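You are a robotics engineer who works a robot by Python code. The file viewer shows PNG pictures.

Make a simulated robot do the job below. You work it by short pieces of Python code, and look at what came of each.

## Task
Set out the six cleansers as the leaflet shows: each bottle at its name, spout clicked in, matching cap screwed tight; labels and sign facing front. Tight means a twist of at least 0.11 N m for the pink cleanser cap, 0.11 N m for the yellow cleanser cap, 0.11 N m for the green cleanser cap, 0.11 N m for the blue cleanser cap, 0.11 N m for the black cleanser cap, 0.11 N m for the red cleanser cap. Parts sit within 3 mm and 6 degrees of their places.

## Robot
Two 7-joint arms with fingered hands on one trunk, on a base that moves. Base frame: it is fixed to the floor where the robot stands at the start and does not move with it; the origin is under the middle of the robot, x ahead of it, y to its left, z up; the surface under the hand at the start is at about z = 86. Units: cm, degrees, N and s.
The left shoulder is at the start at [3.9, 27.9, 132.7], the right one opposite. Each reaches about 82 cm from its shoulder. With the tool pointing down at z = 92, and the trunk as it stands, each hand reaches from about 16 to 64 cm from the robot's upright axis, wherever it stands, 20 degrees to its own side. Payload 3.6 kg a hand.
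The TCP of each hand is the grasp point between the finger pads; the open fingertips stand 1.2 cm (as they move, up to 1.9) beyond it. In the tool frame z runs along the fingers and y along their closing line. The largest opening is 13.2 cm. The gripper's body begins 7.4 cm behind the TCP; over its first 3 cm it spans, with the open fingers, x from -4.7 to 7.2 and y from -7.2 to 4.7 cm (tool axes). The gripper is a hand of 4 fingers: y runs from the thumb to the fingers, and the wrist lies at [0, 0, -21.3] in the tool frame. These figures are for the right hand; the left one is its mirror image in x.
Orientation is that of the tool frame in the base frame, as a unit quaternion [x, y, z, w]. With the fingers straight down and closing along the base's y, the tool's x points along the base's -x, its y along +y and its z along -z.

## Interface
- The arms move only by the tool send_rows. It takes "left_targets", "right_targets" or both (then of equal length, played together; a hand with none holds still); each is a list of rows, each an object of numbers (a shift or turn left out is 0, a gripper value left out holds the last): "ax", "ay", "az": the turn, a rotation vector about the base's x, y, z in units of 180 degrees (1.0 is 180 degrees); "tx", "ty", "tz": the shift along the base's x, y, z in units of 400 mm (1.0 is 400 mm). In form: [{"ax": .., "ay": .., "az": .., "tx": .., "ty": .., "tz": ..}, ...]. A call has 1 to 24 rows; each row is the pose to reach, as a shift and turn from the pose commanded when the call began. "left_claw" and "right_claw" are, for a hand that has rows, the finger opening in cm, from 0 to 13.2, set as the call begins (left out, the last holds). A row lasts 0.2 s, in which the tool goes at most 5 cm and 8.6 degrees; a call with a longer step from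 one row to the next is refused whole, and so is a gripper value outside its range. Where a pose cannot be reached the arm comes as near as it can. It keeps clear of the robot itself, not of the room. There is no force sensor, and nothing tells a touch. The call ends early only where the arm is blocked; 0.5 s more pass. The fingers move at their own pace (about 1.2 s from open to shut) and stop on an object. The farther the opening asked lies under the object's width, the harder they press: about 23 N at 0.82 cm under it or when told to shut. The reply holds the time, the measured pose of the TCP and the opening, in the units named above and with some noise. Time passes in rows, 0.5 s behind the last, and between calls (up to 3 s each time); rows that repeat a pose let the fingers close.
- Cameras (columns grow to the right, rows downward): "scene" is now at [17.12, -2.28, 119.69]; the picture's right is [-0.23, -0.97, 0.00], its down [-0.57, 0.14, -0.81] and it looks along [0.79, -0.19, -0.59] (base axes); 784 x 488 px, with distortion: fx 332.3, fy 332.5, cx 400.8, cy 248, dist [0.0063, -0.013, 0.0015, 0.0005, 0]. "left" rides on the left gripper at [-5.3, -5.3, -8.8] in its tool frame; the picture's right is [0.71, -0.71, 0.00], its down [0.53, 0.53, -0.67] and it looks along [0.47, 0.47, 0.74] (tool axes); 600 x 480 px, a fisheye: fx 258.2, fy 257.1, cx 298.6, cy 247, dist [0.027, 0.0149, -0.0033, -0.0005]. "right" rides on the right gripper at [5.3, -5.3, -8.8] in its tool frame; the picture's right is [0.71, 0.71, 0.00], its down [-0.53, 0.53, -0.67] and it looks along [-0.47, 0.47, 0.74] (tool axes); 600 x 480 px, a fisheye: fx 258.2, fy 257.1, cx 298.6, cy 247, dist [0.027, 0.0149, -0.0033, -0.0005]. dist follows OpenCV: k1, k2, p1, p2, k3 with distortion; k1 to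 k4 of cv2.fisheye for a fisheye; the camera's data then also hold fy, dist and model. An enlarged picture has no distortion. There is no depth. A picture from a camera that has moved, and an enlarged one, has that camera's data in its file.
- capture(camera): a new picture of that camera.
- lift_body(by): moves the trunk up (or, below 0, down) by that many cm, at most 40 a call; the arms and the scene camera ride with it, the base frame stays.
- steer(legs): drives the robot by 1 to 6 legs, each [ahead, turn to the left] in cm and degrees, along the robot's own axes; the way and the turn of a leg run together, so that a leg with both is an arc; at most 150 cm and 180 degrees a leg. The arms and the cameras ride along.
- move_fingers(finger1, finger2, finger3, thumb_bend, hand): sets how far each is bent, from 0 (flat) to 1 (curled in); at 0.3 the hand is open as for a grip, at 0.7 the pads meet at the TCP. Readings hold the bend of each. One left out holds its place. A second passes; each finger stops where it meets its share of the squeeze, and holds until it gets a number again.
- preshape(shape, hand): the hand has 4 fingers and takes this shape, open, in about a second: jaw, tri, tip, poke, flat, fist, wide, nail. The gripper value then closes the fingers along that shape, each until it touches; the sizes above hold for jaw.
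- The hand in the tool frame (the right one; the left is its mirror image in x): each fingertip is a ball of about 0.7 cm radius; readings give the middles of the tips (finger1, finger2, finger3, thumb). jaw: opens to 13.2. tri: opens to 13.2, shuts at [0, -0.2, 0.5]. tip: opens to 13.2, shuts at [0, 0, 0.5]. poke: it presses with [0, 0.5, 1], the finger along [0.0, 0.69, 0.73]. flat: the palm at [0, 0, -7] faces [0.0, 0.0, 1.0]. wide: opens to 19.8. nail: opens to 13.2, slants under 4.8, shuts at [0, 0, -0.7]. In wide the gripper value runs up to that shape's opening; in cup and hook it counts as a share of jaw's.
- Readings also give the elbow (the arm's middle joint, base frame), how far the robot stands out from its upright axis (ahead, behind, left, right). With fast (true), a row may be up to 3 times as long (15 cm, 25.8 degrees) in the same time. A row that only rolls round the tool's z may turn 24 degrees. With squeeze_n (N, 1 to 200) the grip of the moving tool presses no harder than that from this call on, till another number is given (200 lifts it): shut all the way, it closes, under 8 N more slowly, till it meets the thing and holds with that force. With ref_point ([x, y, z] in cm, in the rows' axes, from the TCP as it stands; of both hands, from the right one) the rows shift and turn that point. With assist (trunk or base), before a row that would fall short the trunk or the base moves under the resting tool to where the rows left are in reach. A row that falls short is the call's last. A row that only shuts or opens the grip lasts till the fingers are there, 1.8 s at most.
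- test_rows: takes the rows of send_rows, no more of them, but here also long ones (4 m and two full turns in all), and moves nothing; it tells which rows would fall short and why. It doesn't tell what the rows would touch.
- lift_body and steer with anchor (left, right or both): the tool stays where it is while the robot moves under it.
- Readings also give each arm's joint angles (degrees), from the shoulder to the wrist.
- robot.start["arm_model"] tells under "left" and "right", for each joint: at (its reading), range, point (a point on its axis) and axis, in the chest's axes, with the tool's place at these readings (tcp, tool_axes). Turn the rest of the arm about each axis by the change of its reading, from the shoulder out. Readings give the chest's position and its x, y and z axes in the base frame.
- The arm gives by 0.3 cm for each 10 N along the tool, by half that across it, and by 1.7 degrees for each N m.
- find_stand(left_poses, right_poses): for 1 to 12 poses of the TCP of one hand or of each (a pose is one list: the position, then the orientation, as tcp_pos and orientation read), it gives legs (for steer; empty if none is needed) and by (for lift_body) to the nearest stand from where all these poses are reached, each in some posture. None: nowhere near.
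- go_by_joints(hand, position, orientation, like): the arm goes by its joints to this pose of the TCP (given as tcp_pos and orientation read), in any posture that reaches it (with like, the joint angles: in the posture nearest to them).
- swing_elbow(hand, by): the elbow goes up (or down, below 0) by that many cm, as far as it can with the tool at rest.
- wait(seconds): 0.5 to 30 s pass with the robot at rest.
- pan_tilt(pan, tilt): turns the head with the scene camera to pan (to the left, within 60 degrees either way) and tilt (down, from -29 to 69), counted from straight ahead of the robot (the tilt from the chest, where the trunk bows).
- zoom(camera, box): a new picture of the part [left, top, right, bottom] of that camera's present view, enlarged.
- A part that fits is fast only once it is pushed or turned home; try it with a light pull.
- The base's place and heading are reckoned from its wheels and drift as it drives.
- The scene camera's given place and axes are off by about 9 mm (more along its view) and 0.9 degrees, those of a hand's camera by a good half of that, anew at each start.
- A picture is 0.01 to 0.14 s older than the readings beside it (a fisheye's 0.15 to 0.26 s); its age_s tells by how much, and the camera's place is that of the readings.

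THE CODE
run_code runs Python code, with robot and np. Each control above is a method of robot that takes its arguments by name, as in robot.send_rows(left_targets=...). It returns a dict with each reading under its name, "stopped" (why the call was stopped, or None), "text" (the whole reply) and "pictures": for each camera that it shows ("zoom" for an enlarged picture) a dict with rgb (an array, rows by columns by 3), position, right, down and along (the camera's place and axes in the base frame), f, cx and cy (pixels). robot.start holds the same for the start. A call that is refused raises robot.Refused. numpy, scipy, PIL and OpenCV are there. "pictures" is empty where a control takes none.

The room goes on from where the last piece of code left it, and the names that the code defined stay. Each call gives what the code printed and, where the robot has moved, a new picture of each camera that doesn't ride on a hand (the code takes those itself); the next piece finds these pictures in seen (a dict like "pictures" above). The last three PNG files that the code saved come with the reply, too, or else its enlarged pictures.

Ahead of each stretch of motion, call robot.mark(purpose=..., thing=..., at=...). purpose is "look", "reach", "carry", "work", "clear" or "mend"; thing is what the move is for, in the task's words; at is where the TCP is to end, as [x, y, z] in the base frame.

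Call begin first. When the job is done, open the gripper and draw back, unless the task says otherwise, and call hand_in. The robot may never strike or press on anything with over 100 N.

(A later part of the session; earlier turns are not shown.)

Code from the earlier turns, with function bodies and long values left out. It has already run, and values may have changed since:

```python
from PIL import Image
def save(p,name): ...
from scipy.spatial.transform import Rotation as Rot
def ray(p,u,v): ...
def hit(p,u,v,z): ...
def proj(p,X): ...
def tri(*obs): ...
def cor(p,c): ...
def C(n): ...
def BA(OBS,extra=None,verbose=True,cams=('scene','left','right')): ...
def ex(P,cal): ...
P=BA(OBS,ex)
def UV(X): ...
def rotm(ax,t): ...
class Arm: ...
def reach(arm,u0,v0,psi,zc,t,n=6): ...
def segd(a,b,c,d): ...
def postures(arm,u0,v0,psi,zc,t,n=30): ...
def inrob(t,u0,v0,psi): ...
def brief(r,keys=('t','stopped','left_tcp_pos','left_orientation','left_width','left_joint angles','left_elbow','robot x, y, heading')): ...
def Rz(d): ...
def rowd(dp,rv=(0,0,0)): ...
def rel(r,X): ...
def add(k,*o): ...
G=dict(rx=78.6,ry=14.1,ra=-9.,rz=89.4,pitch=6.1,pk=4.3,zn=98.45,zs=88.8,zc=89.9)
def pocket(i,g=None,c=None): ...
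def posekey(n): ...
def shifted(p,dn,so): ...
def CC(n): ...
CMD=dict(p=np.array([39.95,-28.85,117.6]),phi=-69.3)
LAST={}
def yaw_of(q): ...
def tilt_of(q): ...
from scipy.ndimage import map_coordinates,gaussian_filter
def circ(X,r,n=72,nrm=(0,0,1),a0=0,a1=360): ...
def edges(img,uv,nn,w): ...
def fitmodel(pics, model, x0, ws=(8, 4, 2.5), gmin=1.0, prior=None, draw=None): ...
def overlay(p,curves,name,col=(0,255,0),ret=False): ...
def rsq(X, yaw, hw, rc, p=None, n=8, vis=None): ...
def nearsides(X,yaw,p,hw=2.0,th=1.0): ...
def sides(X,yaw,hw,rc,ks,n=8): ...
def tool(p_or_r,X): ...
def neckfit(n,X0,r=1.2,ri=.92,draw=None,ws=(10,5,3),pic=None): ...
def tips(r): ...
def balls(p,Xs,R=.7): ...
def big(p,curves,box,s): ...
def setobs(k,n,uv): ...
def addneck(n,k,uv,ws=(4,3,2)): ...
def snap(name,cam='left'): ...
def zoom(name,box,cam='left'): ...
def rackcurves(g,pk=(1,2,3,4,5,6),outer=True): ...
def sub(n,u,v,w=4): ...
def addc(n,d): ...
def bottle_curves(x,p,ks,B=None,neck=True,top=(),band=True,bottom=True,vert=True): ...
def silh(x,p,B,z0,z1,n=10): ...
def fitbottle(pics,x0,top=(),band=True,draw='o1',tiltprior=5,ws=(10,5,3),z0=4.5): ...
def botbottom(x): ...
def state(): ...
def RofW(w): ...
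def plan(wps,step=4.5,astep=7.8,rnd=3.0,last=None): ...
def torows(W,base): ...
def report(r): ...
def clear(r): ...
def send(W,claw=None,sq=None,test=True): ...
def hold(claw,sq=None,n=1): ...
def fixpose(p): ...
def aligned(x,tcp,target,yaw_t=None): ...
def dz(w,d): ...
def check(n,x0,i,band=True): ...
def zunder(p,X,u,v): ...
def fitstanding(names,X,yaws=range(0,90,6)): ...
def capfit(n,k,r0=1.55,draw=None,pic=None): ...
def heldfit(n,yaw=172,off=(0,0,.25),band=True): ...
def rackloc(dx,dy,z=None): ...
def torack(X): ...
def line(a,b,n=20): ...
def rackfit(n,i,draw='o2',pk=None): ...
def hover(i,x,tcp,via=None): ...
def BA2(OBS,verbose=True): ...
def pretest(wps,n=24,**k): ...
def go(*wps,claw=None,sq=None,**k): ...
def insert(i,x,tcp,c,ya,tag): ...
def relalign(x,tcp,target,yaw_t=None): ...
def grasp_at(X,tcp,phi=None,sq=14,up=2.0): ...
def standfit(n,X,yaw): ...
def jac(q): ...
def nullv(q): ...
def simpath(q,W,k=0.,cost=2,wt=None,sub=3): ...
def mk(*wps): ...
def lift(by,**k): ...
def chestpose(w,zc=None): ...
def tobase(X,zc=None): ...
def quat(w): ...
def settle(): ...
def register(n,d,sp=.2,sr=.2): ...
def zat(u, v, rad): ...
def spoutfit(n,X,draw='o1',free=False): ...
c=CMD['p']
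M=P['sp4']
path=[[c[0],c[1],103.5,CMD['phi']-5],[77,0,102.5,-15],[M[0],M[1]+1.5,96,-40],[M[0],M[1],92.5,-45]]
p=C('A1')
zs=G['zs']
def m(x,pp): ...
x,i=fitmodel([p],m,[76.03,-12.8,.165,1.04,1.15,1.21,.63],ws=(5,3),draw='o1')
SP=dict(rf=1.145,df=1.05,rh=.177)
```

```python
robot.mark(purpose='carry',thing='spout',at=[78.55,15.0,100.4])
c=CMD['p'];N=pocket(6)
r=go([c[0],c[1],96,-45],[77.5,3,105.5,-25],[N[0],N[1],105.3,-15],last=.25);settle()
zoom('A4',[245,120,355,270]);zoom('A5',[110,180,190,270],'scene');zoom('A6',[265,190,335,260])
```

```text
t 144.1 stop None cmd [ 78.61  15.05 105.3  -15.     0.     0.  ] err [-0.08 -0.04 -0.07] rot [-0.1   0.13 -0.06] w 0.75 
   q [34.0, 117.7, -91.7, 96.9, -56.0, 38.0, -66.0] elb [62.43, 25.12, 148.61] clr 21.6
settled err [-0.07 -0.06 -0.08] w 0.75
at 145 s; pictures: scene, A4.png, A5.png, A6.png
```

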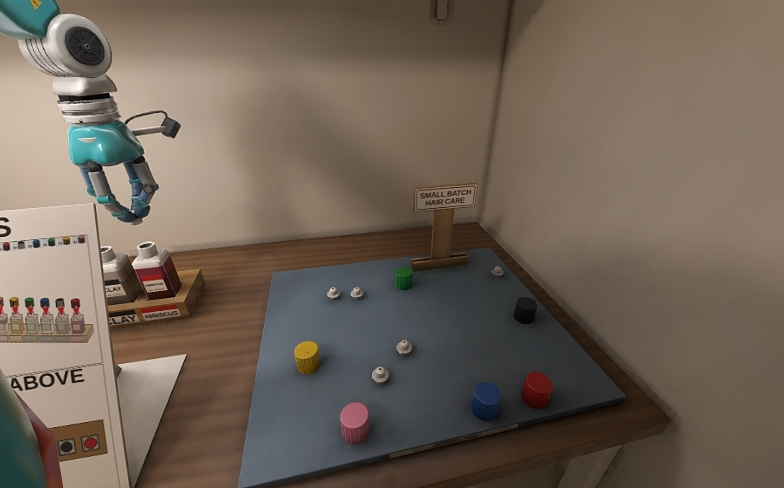

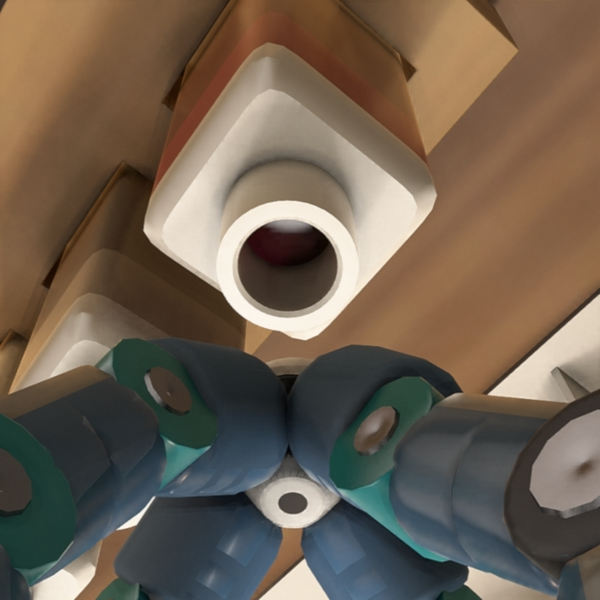

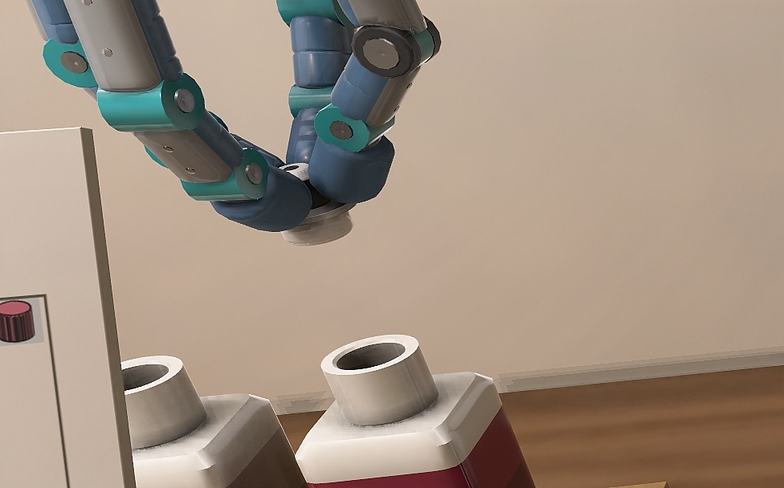

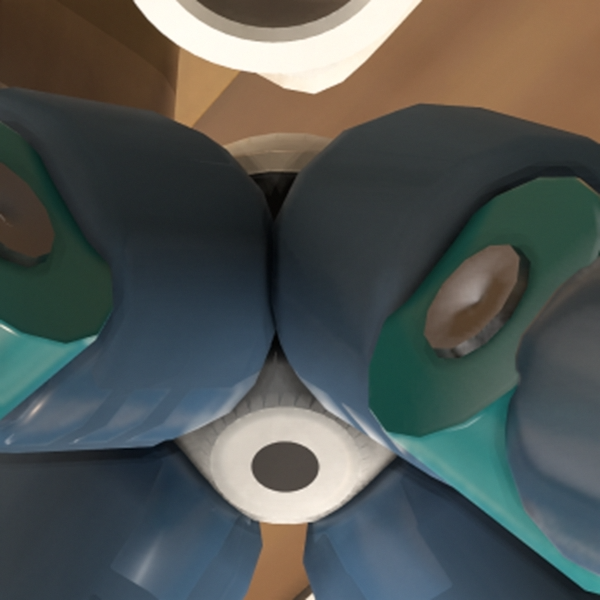

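```python
p=C('A1');X=np.array([x[0],x[1],G['zs']]);print(fitmodel([p],lambda y,pp:[circ(X,y[0],30),circ(X,y[1],30)],[.177,.37],ws=(4,2.5),gmin=.3))
SP.update(rt=.375,dl=1.22,rp=.82,dp=2.05)
def spcurves(y,pp,side=False,arc=11):
    R=Rot.from_rotvec(np.radians([y[3],y[4],0])).as_matrix();b=np.degrees(np.arctan2(*(pp['position']-y[:3])[1::-1]));o=np.zeros(3)
    cs=[circ(o,SP['rh'],24),circ(o,SP['rt'],30),circ([0,0,-SP['dl']],SP['rf'],10,a0=b-arc,a1=b+arc)]
    if side: cs=[circ(o,SP['rh'],24),circ([0,0,-SP['dp']],SP['rp'],20,a0=b-85,a1=b+85),circ([0,0,-SP['dl']],SP['rf'],12,a0=b-20,a1=b+85)]
    return [c@R.T+y[:3] for c in cs]
def heldspout(n,draw='o1',zrel=-.3):
    p=C(n);g=gaussian_filter(np.asarray(p['rgb']).astype(float).mean(2),1);X=p['tcp']+[0,0,zrel];uv=proj(p,X)
    rp=p['f']*SP['rh']/np.linalg.norm(X-p['position']);lo=gaussian_filter(g,rp*.5)-gaussian_filter(g,rp*1.3)
    yy,xx=np.mgrid[:g.shape[0],:g.shape[1]];lo[np.hypot(xx-uv[0],yy-uv[1])>rp*2.2]=999;v,u=np.unravel_index(lo.argmin(),g.shape)
    y,i=fitmodel([p],spcurves,np.r_[hit(p,u,v,X[2]),0,0],ws=(12,6,3),draw=draw,prior=[9,9,.1,1,1],gmin=.5);print('held spout',y,i,'rel',y[:3]-p['tcp']);return y,p['tcp']
y2,_=heldspout('A2',draw=None)
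y,tcp=heldspout('A6')
p=C('A4');xn,i,_,_=neckfit('A4',hit(p,288,266,98.95),draw='o2');print('neck',xn,i)
q=C('A5');print(neckfit('A5',hit(q,370,354,98.95),ws=(4,3))[:2])
xq=neckfit('A5',hit(q,370,354,98.95),ws=(4,3))[0];o_,d_=ray(q,*proj(q,xq));sh=xn-(o_+d_*((xn-o_)@d_));q['position']=q['position']+sh;print(sh)
big(q,spcurves(y,q,True),(240,130,400,270),5).save('o3.png')
```

```text
(array([0.18, 0.4 ]), 0.85)
held spout [ 75.86 -13.09  89.7    6.44   2.58] 0.59 rel [-0.16 -0.25  0.21]
held spout [ 78.5   14.71 105.34   1.81   5.15] 0.47 rel [-0.07 -0.2   0.13]
neck [78.44 15.01 99.01] 0.72
(array([78.59, 15.14, 98.94]), 0.78)
[ 0.02 -0.06 -0.01]
at 145 s; pictures: o1.png, o2.png, o3.png
```

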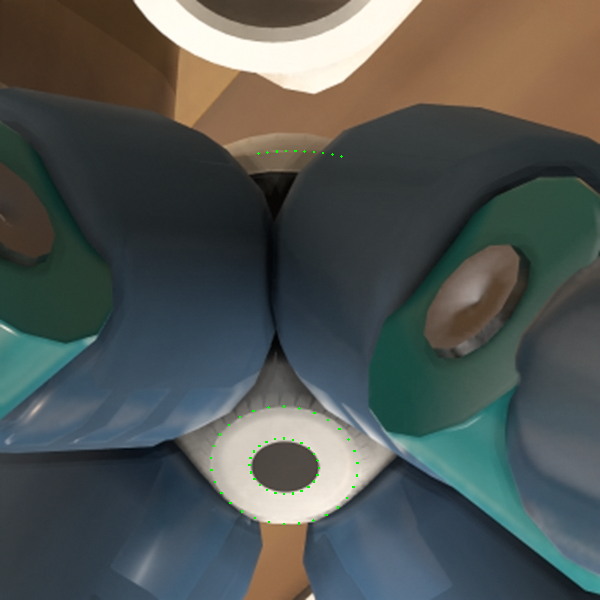

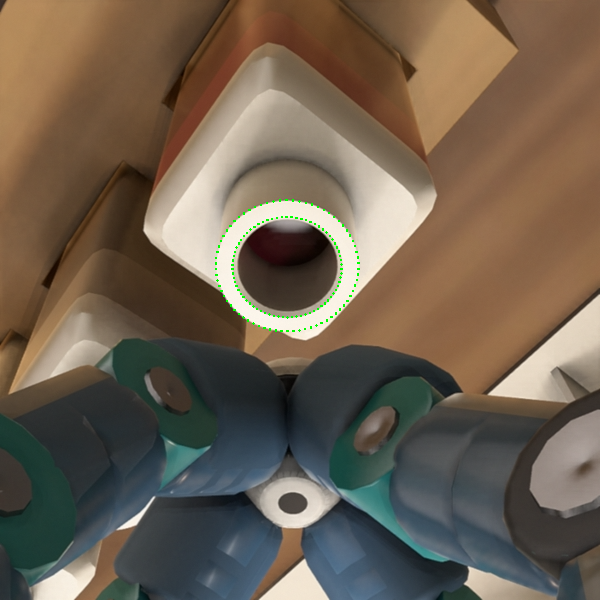

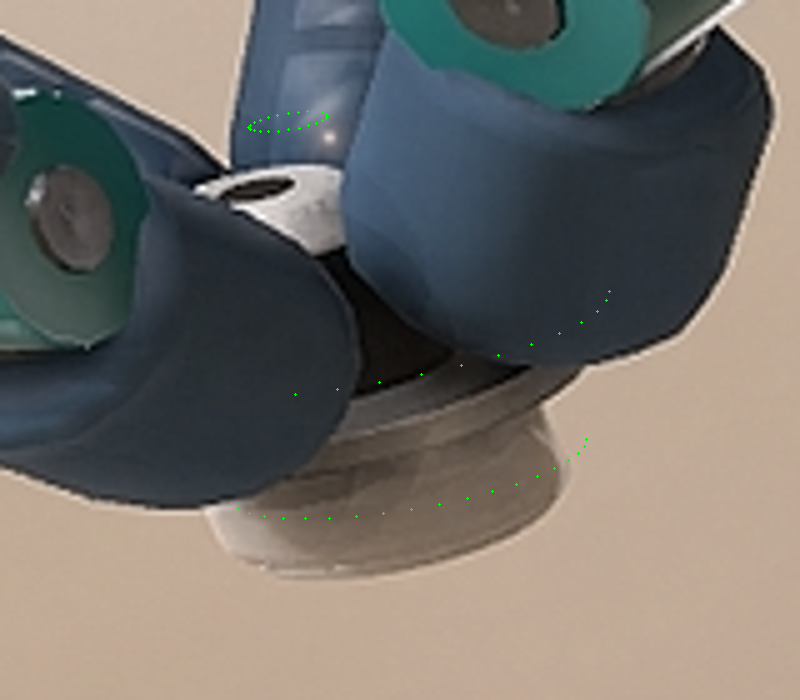

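```python
SP.update(rt=.4,rh=.18,dl=1.25,df=1.05,rf=1.145)
def spcurves(y,pp,side=False,arc=9):
    R=Rot.from_rotvec(np.radians([y[3],y[4],0])).as_matrix();b=np.degrees(np.arctan2(*(pp['position']-y[:3])[1::-1]));o=np.zeros(3)
    cs=[circ(o,SP['rh'],24),circ(o,SP['rt'],30),circ([0,0,-SP['dl']],SP['rf'],10,a0=b-arc,a1=b+arc)]
    if side: cs=[circ(o,SP['rh'],24),circ([0,0,-SP['dp']],SP['rp'],20,a0=b-85,a1=b+85),circ([0,0,-SP['dl']],SP['rf'],12,a0=b-20,a1=b+85)]
    return [c@R.T+y[:3] for c in cs]
y2,_=heldspout('A2',draw='o2')
y,tcp=heldspout('A6')
big(q,spcurves(y,q,True),(240,130,400,270),5).save('o3.png')
print('tri',tri((C('A6'),285,467),(q,240+258/5-.5,130+190/5-.5)))
```

```text
held spout [ 75.86 -12.81  89.37   1.73   1.97] 0.74 rel [-0.15  0.04 -0.12]
held spout [ 78.4   14.88 105.11   0.06   2.08] 0.64 rel [-0.17 -0.03 -0.1 ]
tri (array([ 78.36,  14.93, 105.03]), [0.01, 0.01])
at 145 s; pictures: o2.png, o1.png, o3.png
```

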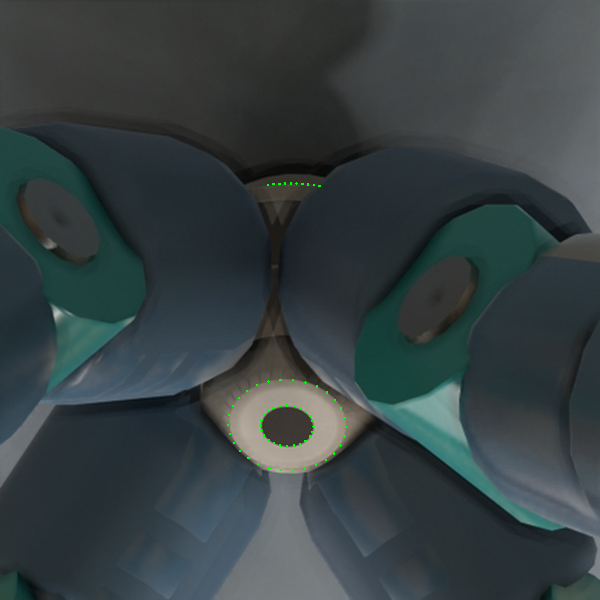

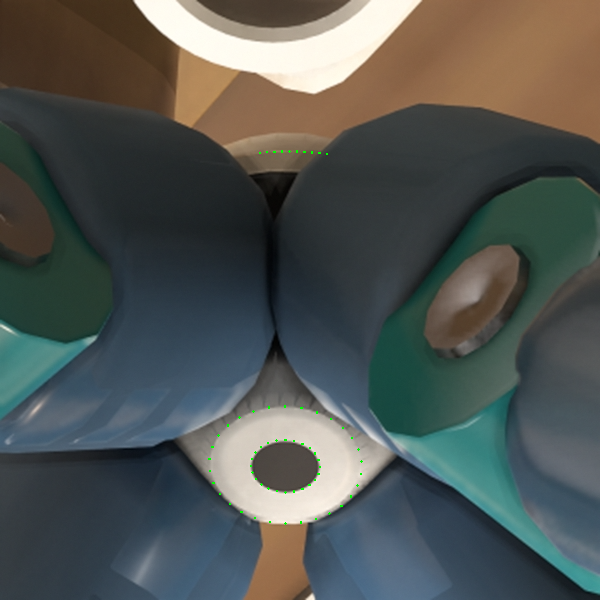

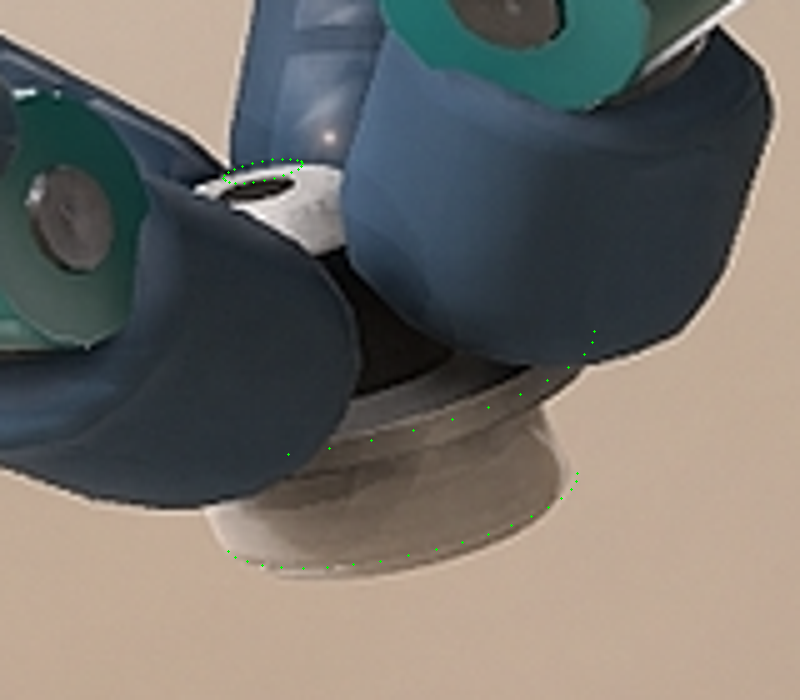

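```python
top=np.array([78.36,14.93,105.03]);w=state();w[:2]+=(xn-top)[:2];w[2]+=xn[2]+1.22-top[2];print(w);W6=w.copy()
r=send([dz(w,3.4),dz(w,1.9),dz(w,1.2),dz(w,.8),dz(w,.4),dz(w,0)]);settle();print(LAST['r']['left_fingertips'])
zoom('A7',[245,120,355,270]);zoom('A8',[110,200,190,290],'scene')
```

```text
[ 78.7   15.14 100.5  -15.     0.     0.  ]
t 146.3 stop None cmd [ 78.7   15.14 100.5  -15.     0.     0.  ] err [-0.05 -0.06  0.08] rot [-0.1   0.13 -0.06] w 0.7 
   q [31.5, 111.1, -93.8, 93.0, -55.1, 32.6, -66.8] elb [64.06, 23.94, 145.39] clr 19.0
settled err [-0.05 -0.05  0.09] w 0.72
[[-0.9, -0.04, 0.56], [0.01, 1.07, 0.48], [1.26, -0.04, 0.46], [-0.04, -0.99, 0.54]]
at 147 s; pictures: scene, A7.png, A8.png
```

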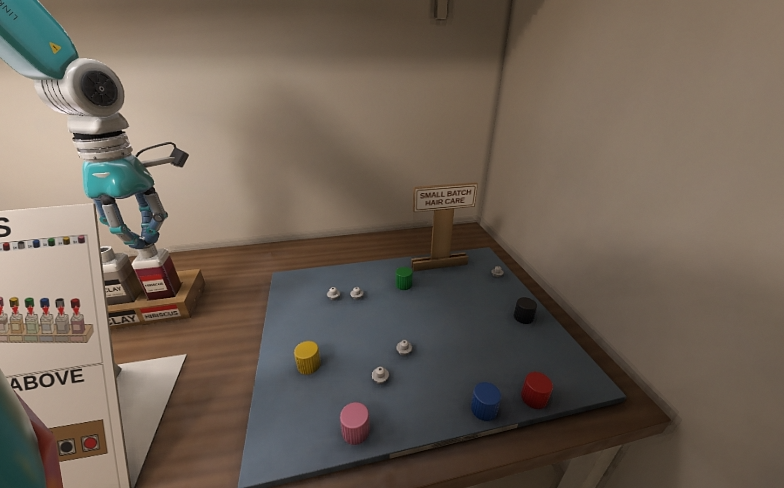

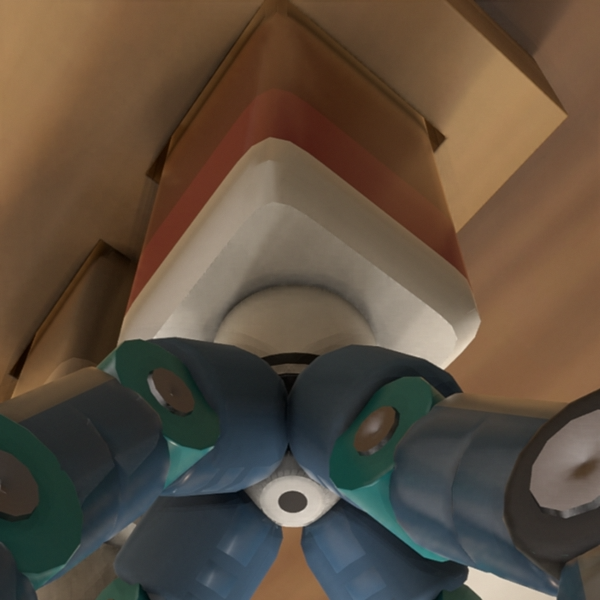

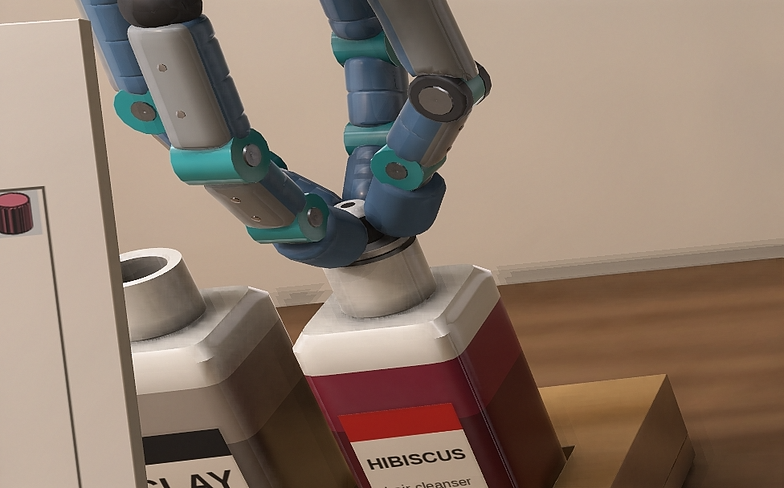

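```python
robot.mark(purpose='work',thing='spout',at=[78.7,15.1,99.7])
r=send([dz(W6,-.3),dz(W6,-.6),dz(W6,-.8)]);settle();print(LAST['r']['left_fingertips'])
zoom('A9',[245,120,355,270]);zoom('A10',[110,200,190,290],'scene')
```

```text
t 147.9 stop None cmd [ 78.7   15.14  99.7  -15.     0.     0.  ] err [-0.07 -0.16  0.78] rot [-0.16 -0.33  0.18] w 0.79 
   q [31.2, 110.6, -93.8, 92.5, -54.9, 32.2, -66.9] elb [63.97, 23.67, 145.28] clr 18.8
settled err [-0.05 -0.17  0.77] w 0.77
[[-0.87, -0.03, 0.51], [-0.05, 1.01, 0.43], [1.26, -0.04, 0.46], [-0.04, -0.99, 0.54]]
at 148 s; pictures: scene, A9.png, A10.png
```

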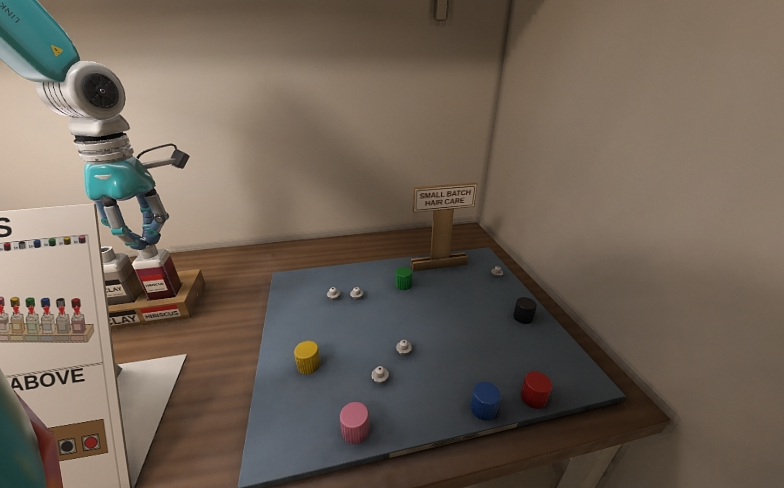

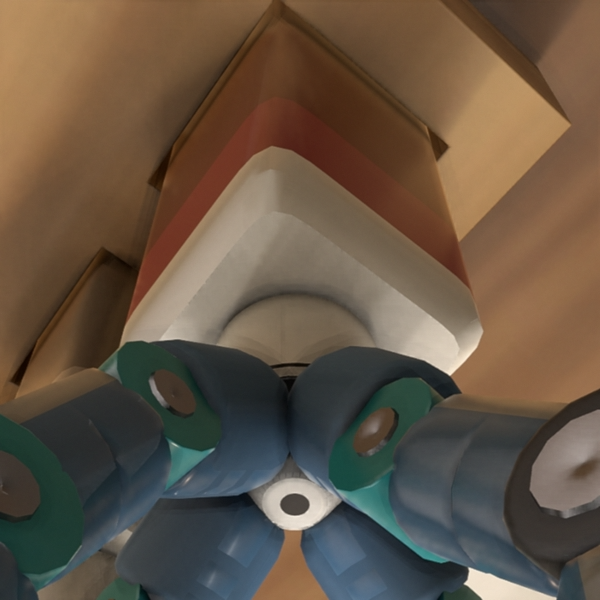

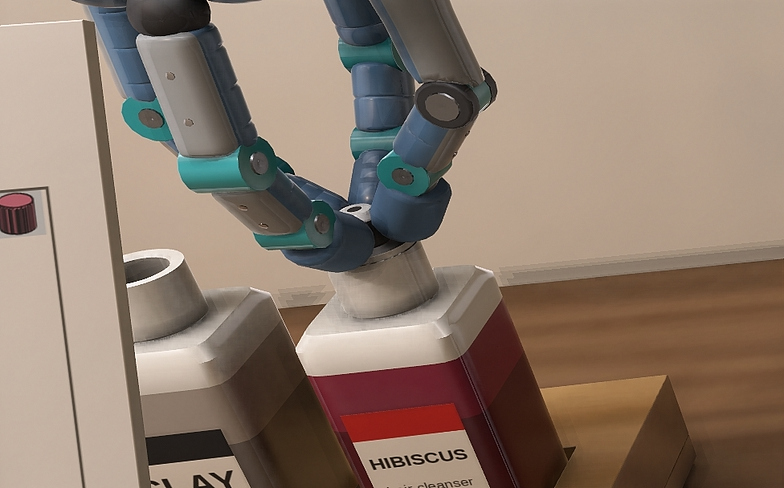

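```python
zoom('A11',[275,175,325,225]);a=Image.open('A11.png')
r=send([dz(W6,-.2),dz(W6,.25),dz(W6,.5)]);settle()
zoom('A12',[275,175,325,225]);zoom('A13',[110,200,190,290],'scene');zoom('A14',[245,120,355,270])
b=Image.open('A12.png');im=Image.new('RGB',(1200,600));im.paste(a,(0,0));im.paste(b,(600,0));im.save('o1.png')
```

```text
t 149.5 stop None cmd [ 78.7   15.14 101.   -15.     0.     0.  ] err [0.01 0.01 0.02] rot [-0.11  0.01  0.18] w 0.74 
   q [31.4, 111.7, -93.4, 93.3, -55.1, 33.1, -66.8] elb [63.79, 24.07, 145.83] clr 19.2
settled err [ 0.01 -0.01  0.03] w 0.68
at 150 s; pictures: scene, A13.png, A14.png, o1.png
```

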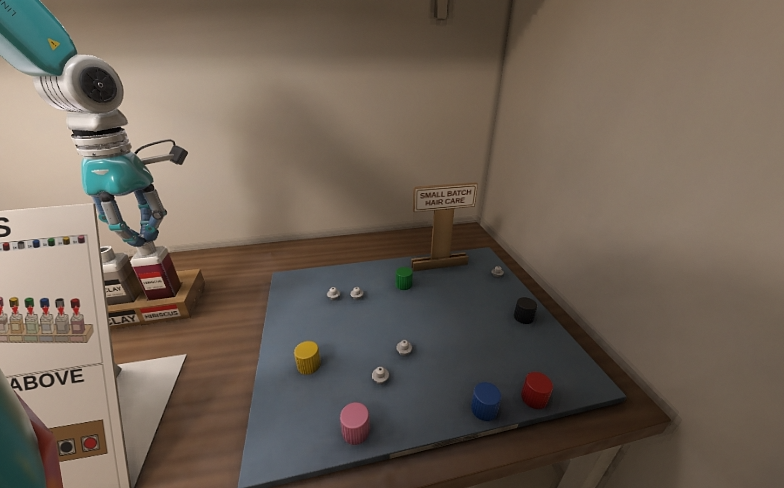

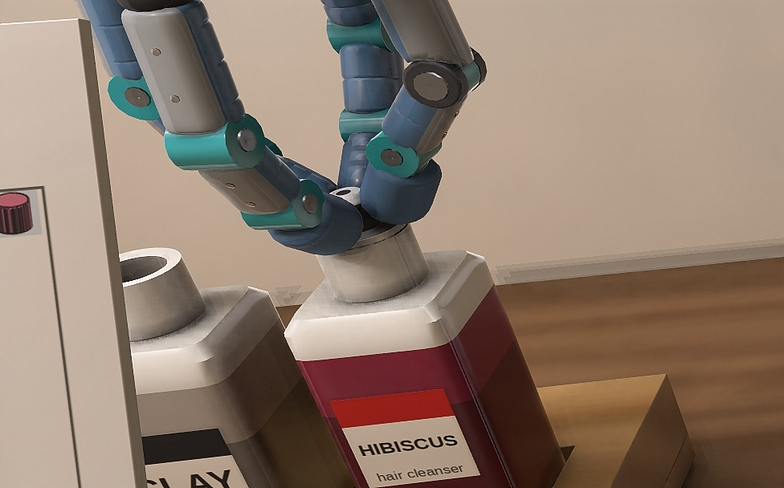

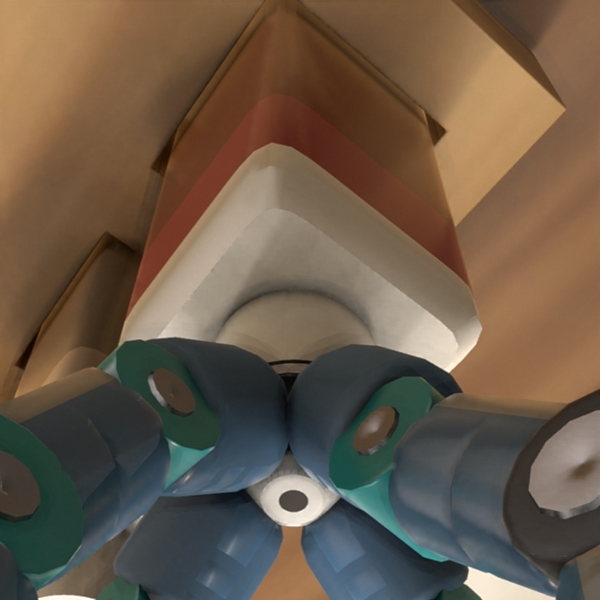

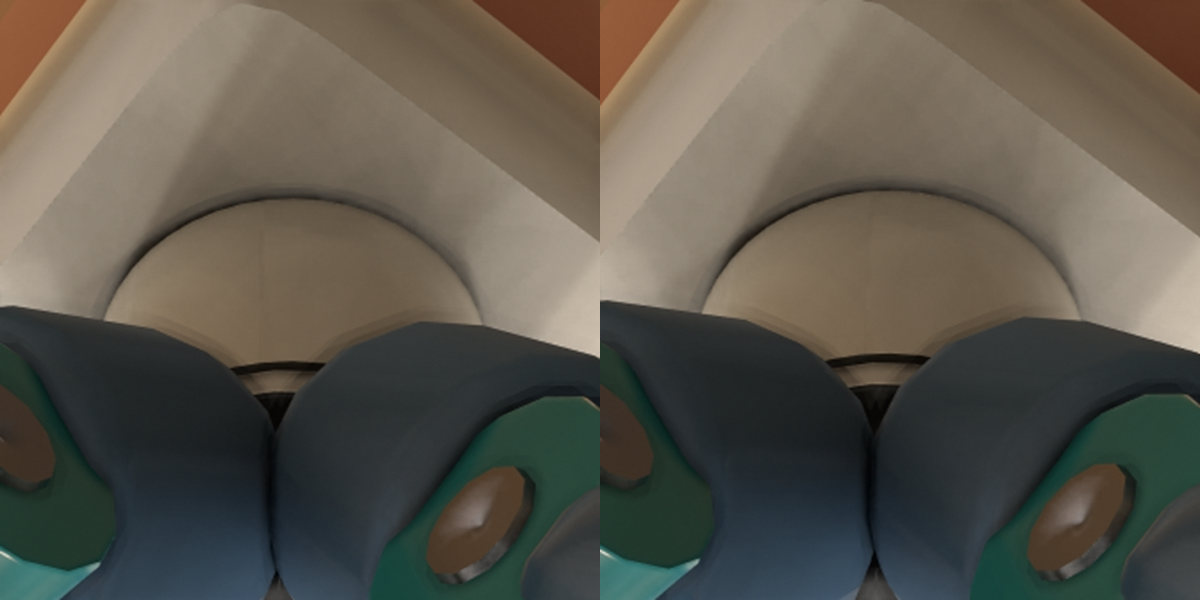

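```python
r=send([dz(W6,.15),dz(W6,-.05)])
robot.mark(purpose='clear',thing='spout',at=[78.7,15.1,104])
hold(3.2);settle();zoom('A15',[245,120,355,270]);zoom('A16',[110,200,190,290],'scene')
def reachspout(k,phi,tag,via=None):
    M=P[k];robot.mark(purpose='reach',thing='spout',at=[float(M[0]),float(M[1]),89.4]);c=CMD['p'];f=CMD['phi']
    path=[[c[0],c[1],104.3,f]]+([[77.5,12,104.5,f+(phi-f)*.35]] if c[1]>18 else [])+(via or [[75,3,103.5,f+(phi-f)*.55]])+[[M[0]+.5,M[1]+1.5,95.5,phi+3],[M[0],M[1],92.5,phi]]
    t=pretest(path+[[M[0],M[1],89.2,phi]]);assert t[0].startswith('every'),t
    go(*path,claw=3.2);settle();zoom(tag,[250,135,350,235]);x,tcp=spoutfit(tag,M);t=pretest([[*x[:2],89.2,phi]]);print(t);return x,tcp
def spoutfit(n,X,draw='o1'):
    p=C(n);X=np.array([X[0],X[1],G['zs']])
    def m(x,pp):
        b=np.degrees(np.arctan2(*(pp['position']-X)[1::-1]));return [circ(x[:3],SP['rh'],16),circ(x[:3]-[0,0,SP['df']],SP['rf'],50,a0=b-130,a1=b+130)]
    uv=proj(p,X);g=gaussian_filter(np.asarray(p['rgb']).astype(float).mean(2),1)
    rp=p['f']*SP['rh']/np.linalg.norm(X-p['position']);lo=gaussian_filter(g,rp*.5)-gaussian_filter(g,rp*1.3)
    yy,xx=np.mgrid[:g.shape[0],:g.shape[1]];lo[np.hypot(xx-uv[0],yy-uv[1])>rp*3.2]=999;v,u=np.unravel_index(lo.argmin(),g.shape)
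    x,i=fitmodel([p],m,hit(p,u,v,X[2]),ws=(6,4,3),draw=draw,prior=[9,9,.02]);print('spout',x,i,'d',x-p['tcp']);return x,p['tcp']
x,tcp=reachspout('sp3',-63,'B1')
```

```text
t 150.9 stop None cmd [ 78.7   15.14 100.45 -15.     0.     0.  ] err [ 0.03 -0.03  0.12] rot [-0.11  0.01  0.18] w 0.68 
   q [31.1, 110.9, -93.5, 92.7, -54.8, 32.6, -67.0] elb [63.82, 24.03, 145.4] clr 19.0
t 152.2 stop None cmd [ 78.7   15.14 100.45 -15.     0.     0.  ] err [ 0.02 -0.01  0.17] rot [-0.11  0.01  0.18] w 2.99 
   q [31.1, 111.0, -93.5, 92.7, -54.9, 32.7, -67.0] elb [63.88, 23.92, 145.4] clr 19.0
settled err [ 0.02 -0.01  0.16] w 3.0
t 155.5 stop None cmd [ 69.64 -12.33  92.5  -63.     0.     0.  ] err [ 0.09  0.07 -0.05] rot [ 0.2  -0.12  0.07] w 3.0 
   q [48.0, 75.8, -85.7, 84.8, -91.7, 49.6, -63.6] elb [66.7, 9.68, 132.81] clr 17.9
settled err [ 0.07  0.09 -0.03] w 3.0
spout [ 69.53 -12.15  89.22] 0.93 d [-0.26  0.04 -3.29]
('every row is in reach', 2)
at 156 s; pictures: scene, A16.png, B1.png, o1.png
```

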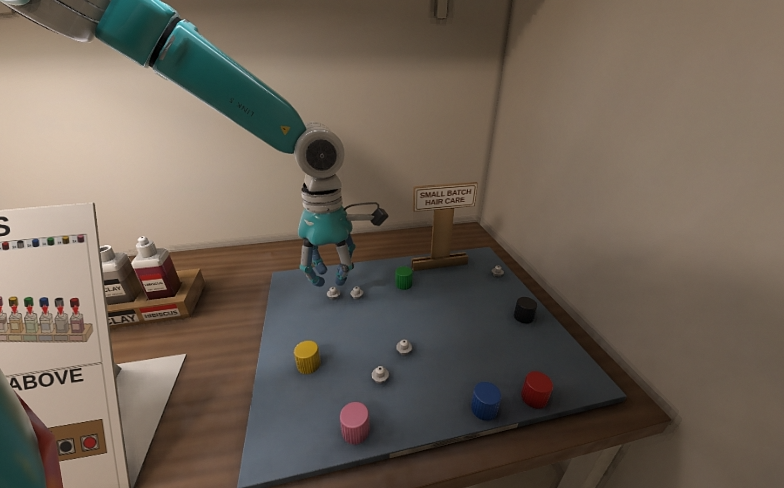

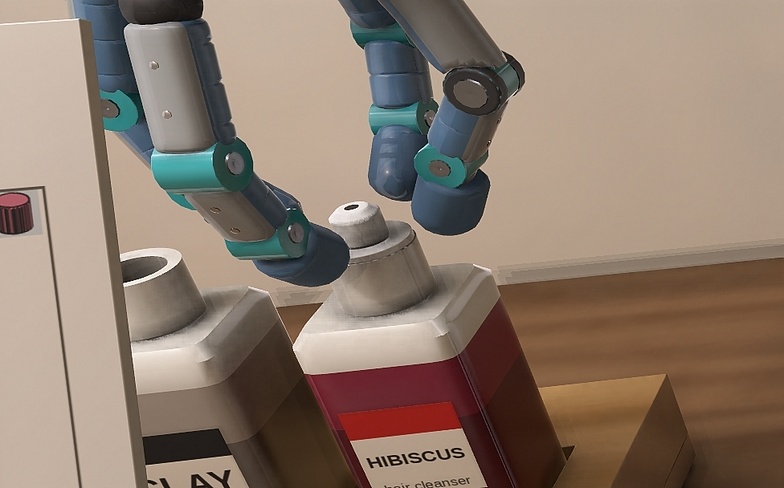

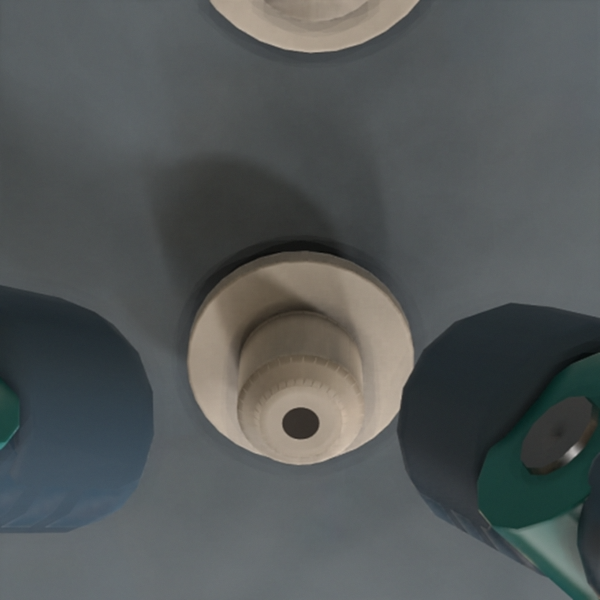

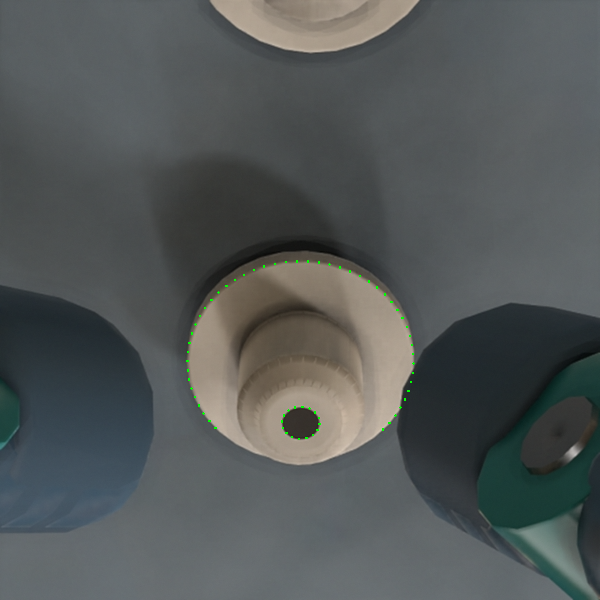

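```python
def heldspout(n,draw='o1',zrel=-.2):
    p=C(n);g=gaussian_filter(np.asarray(p['rgb']).astype(float).mean(2),1);X=p['tcp']+[0,0,zrel];uv=proj(p,X)
    rp=p['f']*SP['rh']/np.linalg.norm(X-p['position']);lo=gaussian_filter(g,rp*.5)-gaussian_filter(g,rp*1.3)
    yy,xx=np.mgrid[:g.shape[0],:g.shape[1]];lo[np.hypot(xx-uv[0],yy-uv[1])>rp*2.2]=999;v,u=np.unravel_index(lo.argmin(),g.shape)
    y,i=fitmodel([p],lambda y,pp:[circ(y,SP['rh'],30)],hit(p,u,v,X[2]),ws=(8,4),prior=[9,9,.03],gmin=.5)
    overlay(p,spcurves(np.r_[y,0,0],p),draw);print('held spout',y,i,'rel',y-p['tcp']);return y,p['tcp']
def takespout(x,tcp,i,phi,tag,via=None):
    r=grasp_at(np.array([x[0],x[1],G['zs']+.13]),tcp,sq=8,up=1.5);assert .45<r['left_width']<1.1
    N=pocket(i);robot.mark(purpose='carry',thing='spout',at=[float(N[0]),float(N[1]),100.4]);c=CMD['p'];f=CMD['phi']
    path=[[c[0],c[1],96,f]]+(via or [[75.5,3,105,f+(phi-f)*.5]])+[[N[0]-.5,N[1]-3,105.5,phi],[N[0],N[1],105.3,phi]]
    t=pretest(path+[[N[0],N[1],99.4,phi]]);assert t[0].startswith('every'),t
    go(*path,last=.25);settle();return lookspout(i,tag)
def lookspout(i,tag):
    zoom(tag+'a',[245,120,355,270]);zoom(tag+'b',[265,190,335,260]);y,tcp=heldspout(tag+'b');p=C(tag+'a');best=None
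    for dx,dy in[(0,0),(.2,0),(-.2,0),(0,.2),(0,-.2)]:
        xn,q,_,_=neckfit(tag+'a',pocket(i)+[dx,dy,9.25],ws=(14,7,3))
        if best is None or q>best[1]: best=(xn,q)
    xn,q,_,_=neckfit(tag+'a',best[0],ws=(4,3),draw='o2');print('neck',xn,q,'neck-spout',xn-y);return y,xn
y,xn=takespout(x,tcp,4,-10,'B2')
```

```text
t 157.0 stop None cmd [ 69.45 -12.22  89.35 -63.     0.     0.  ] err [0.04 0.   0.13] rot [0.16 0.04 0.07] w 3.0 
   q [45.6, 71.8, -86.0, 80.1, -92.3, 47.0, -64.6] elb [66.05, 8.77, 130.61] clr 16.3
t 158.3 stop None cmd [ 69.45 -12.22  89.35 -63.     0.     0.  ] err [0.09 0.   0.11] rot [ 0.04 -0.16  0.07] w 0.76 
   q [45.7, 72.0, -86.0, 80.3, -92.4, 47.1, -64.4] elb [65.82, 8.57, 130.74] clr 16.4
[[-1.12, 0.0, 0.62], [0.05, 1.01, 0.49], [1.25, 0.02, 0.55], [0.0, -1.05, 0.49]]
t 161.7 stop None cmd [ 80.39  27.33 105.3  -10.     0.     0.  ] err [0.18 0.03 0.08] rot [ 0.24  0.09 -0.33] w 0.79 
   q [39.8, 119.7, -114.7, 85.3, -28.9, 36.1, -97.5] elb [61.27, 26.8, 148.41] clr 21.9
settled err [0.17 0.02 0.07] w 0.79
held spout [ 80.43  27.22 105.03] 0.97 rel [-0.09 -0.07 -0.28]
neck [80.29 27.22 99.04] 0.72 neck-spout [-0.13  0.   -5.99]
at 162 s; pictures: scene, B2b.png, o1.png, o2.png
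```

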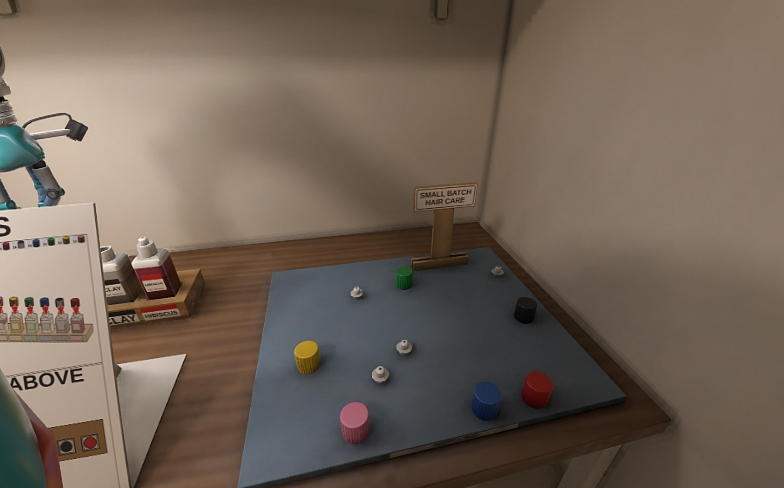

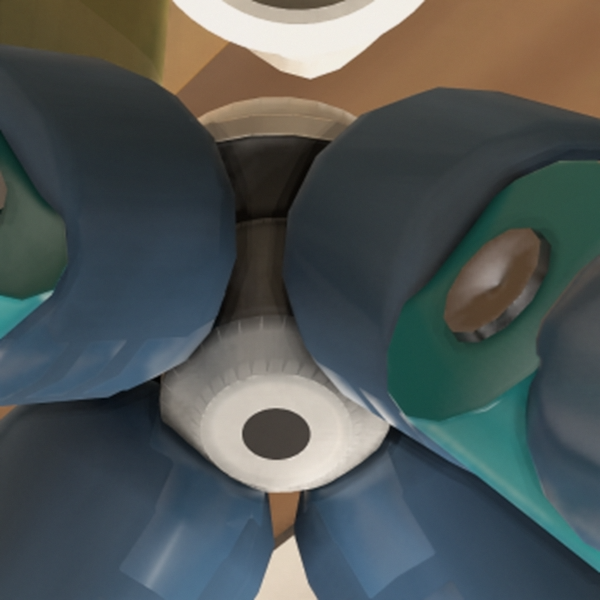

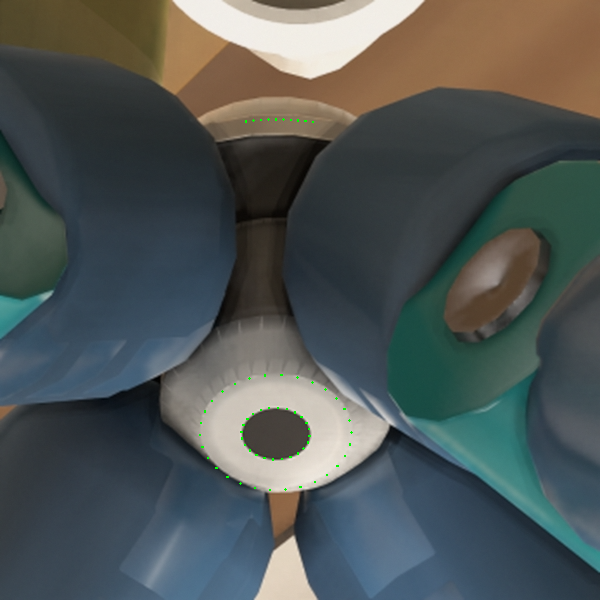

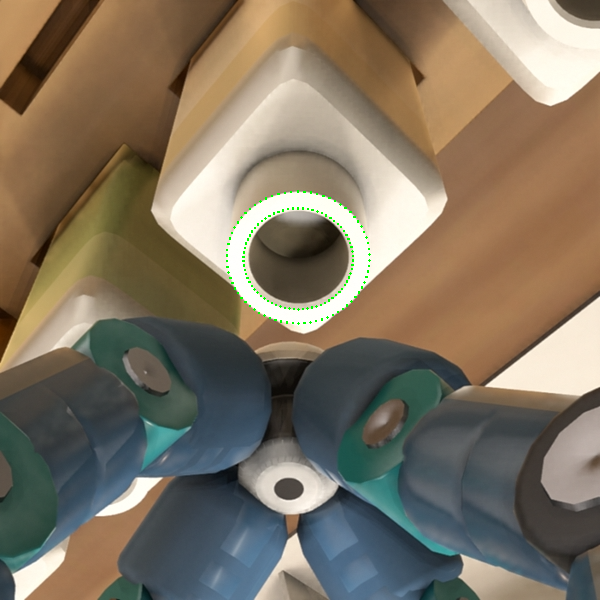

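```python
def pushspout(y,xn,tag,press=.8):
    w=state();w[:2]+=(xn-y)[:2]*.85;w[2]+=xn[2]+1.2-y[2]
    r=send([dz(w,3.4),dz(w,1.9),dz(w,1.2),dz(w,.8),dz(w,.4),dz(w,0)])
    e=r['left_tcp_pos'][2]-w[2]
    if e>.42: zoom(tag+'x',[245,120,355,270]);raise RuntimeError('spout not in')
    robot.mark(purpose='work',thing='spout',at=[float(v) for v in dz(w,-press)[:3]])
    r=send([dz(w,-.3),dz(w,-.6),dz(w,-press)]);print('give',round(r['left_tcp_pos'][2]-CMD['p'][2],2))
    a=zoom(tag+'p',[255,135,345,255])
    r=send([dz(w,-.2),dz(w,.25),dz(w,.5)]);settle();b=zoom(tag+'q',[255,135,345,255])
    Image.fromarray(np.hstack([a['rgb'],b['rgb']]).astype(np.uint8)).save('o1.png');return w
def letspout(w):
    send([dz(w,.15),dz(w,-.08)]);robot.mark(purpose='clear',thing='spout',at=[float(v) for v in dz(w,4)[:3]]);hold(3.2)
W4=pushspout(y,xn,'B3')
```

```text
t 163.8 stop None cmd [ 80.28  27.33 100.51 -10.     0.     0.  ] err [ 0.02  0.01 -0.03] rot [ 0.23 -0.02 -0.33] w 0.79 
   q [38.8, 111.8, -120.4, 81.7, -18.1, 30.5, -105.0] elb [63.12, 25.14, 145.36] clr 18.8
t 164.6 stop None cmd [ 80.28  27.33  99.71 -10.     0.     0.  ] err [0.03 0.04 0.73] rot [ 0.32 -0.26 -0.1 ] w 0.76 
   q [38.6, 111.3, -120.5, 81.2, -16.8, 30.4, -105.9] elb [63.67, 24.8, 145.26] clr 18.7
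give 0.73
t 165.5 stop None cmd [ 80.28  27.33 101.01 -10.     0.     0.  ] err [-0.1 -0.  -0.1] rot [ 0.24  0.09 -0.33] w 0.76 
   q [38.7, 112.7, -119.6, 82.3, -19.2, 31.0, -104.3] elb [63.1, 25.36, 145.85] clr 19.0
settled err [-0.09 -0.01 -0.08] w 0.76
at 166 s; pictures: scene, B3p.png, B3q.png, o1.png
```

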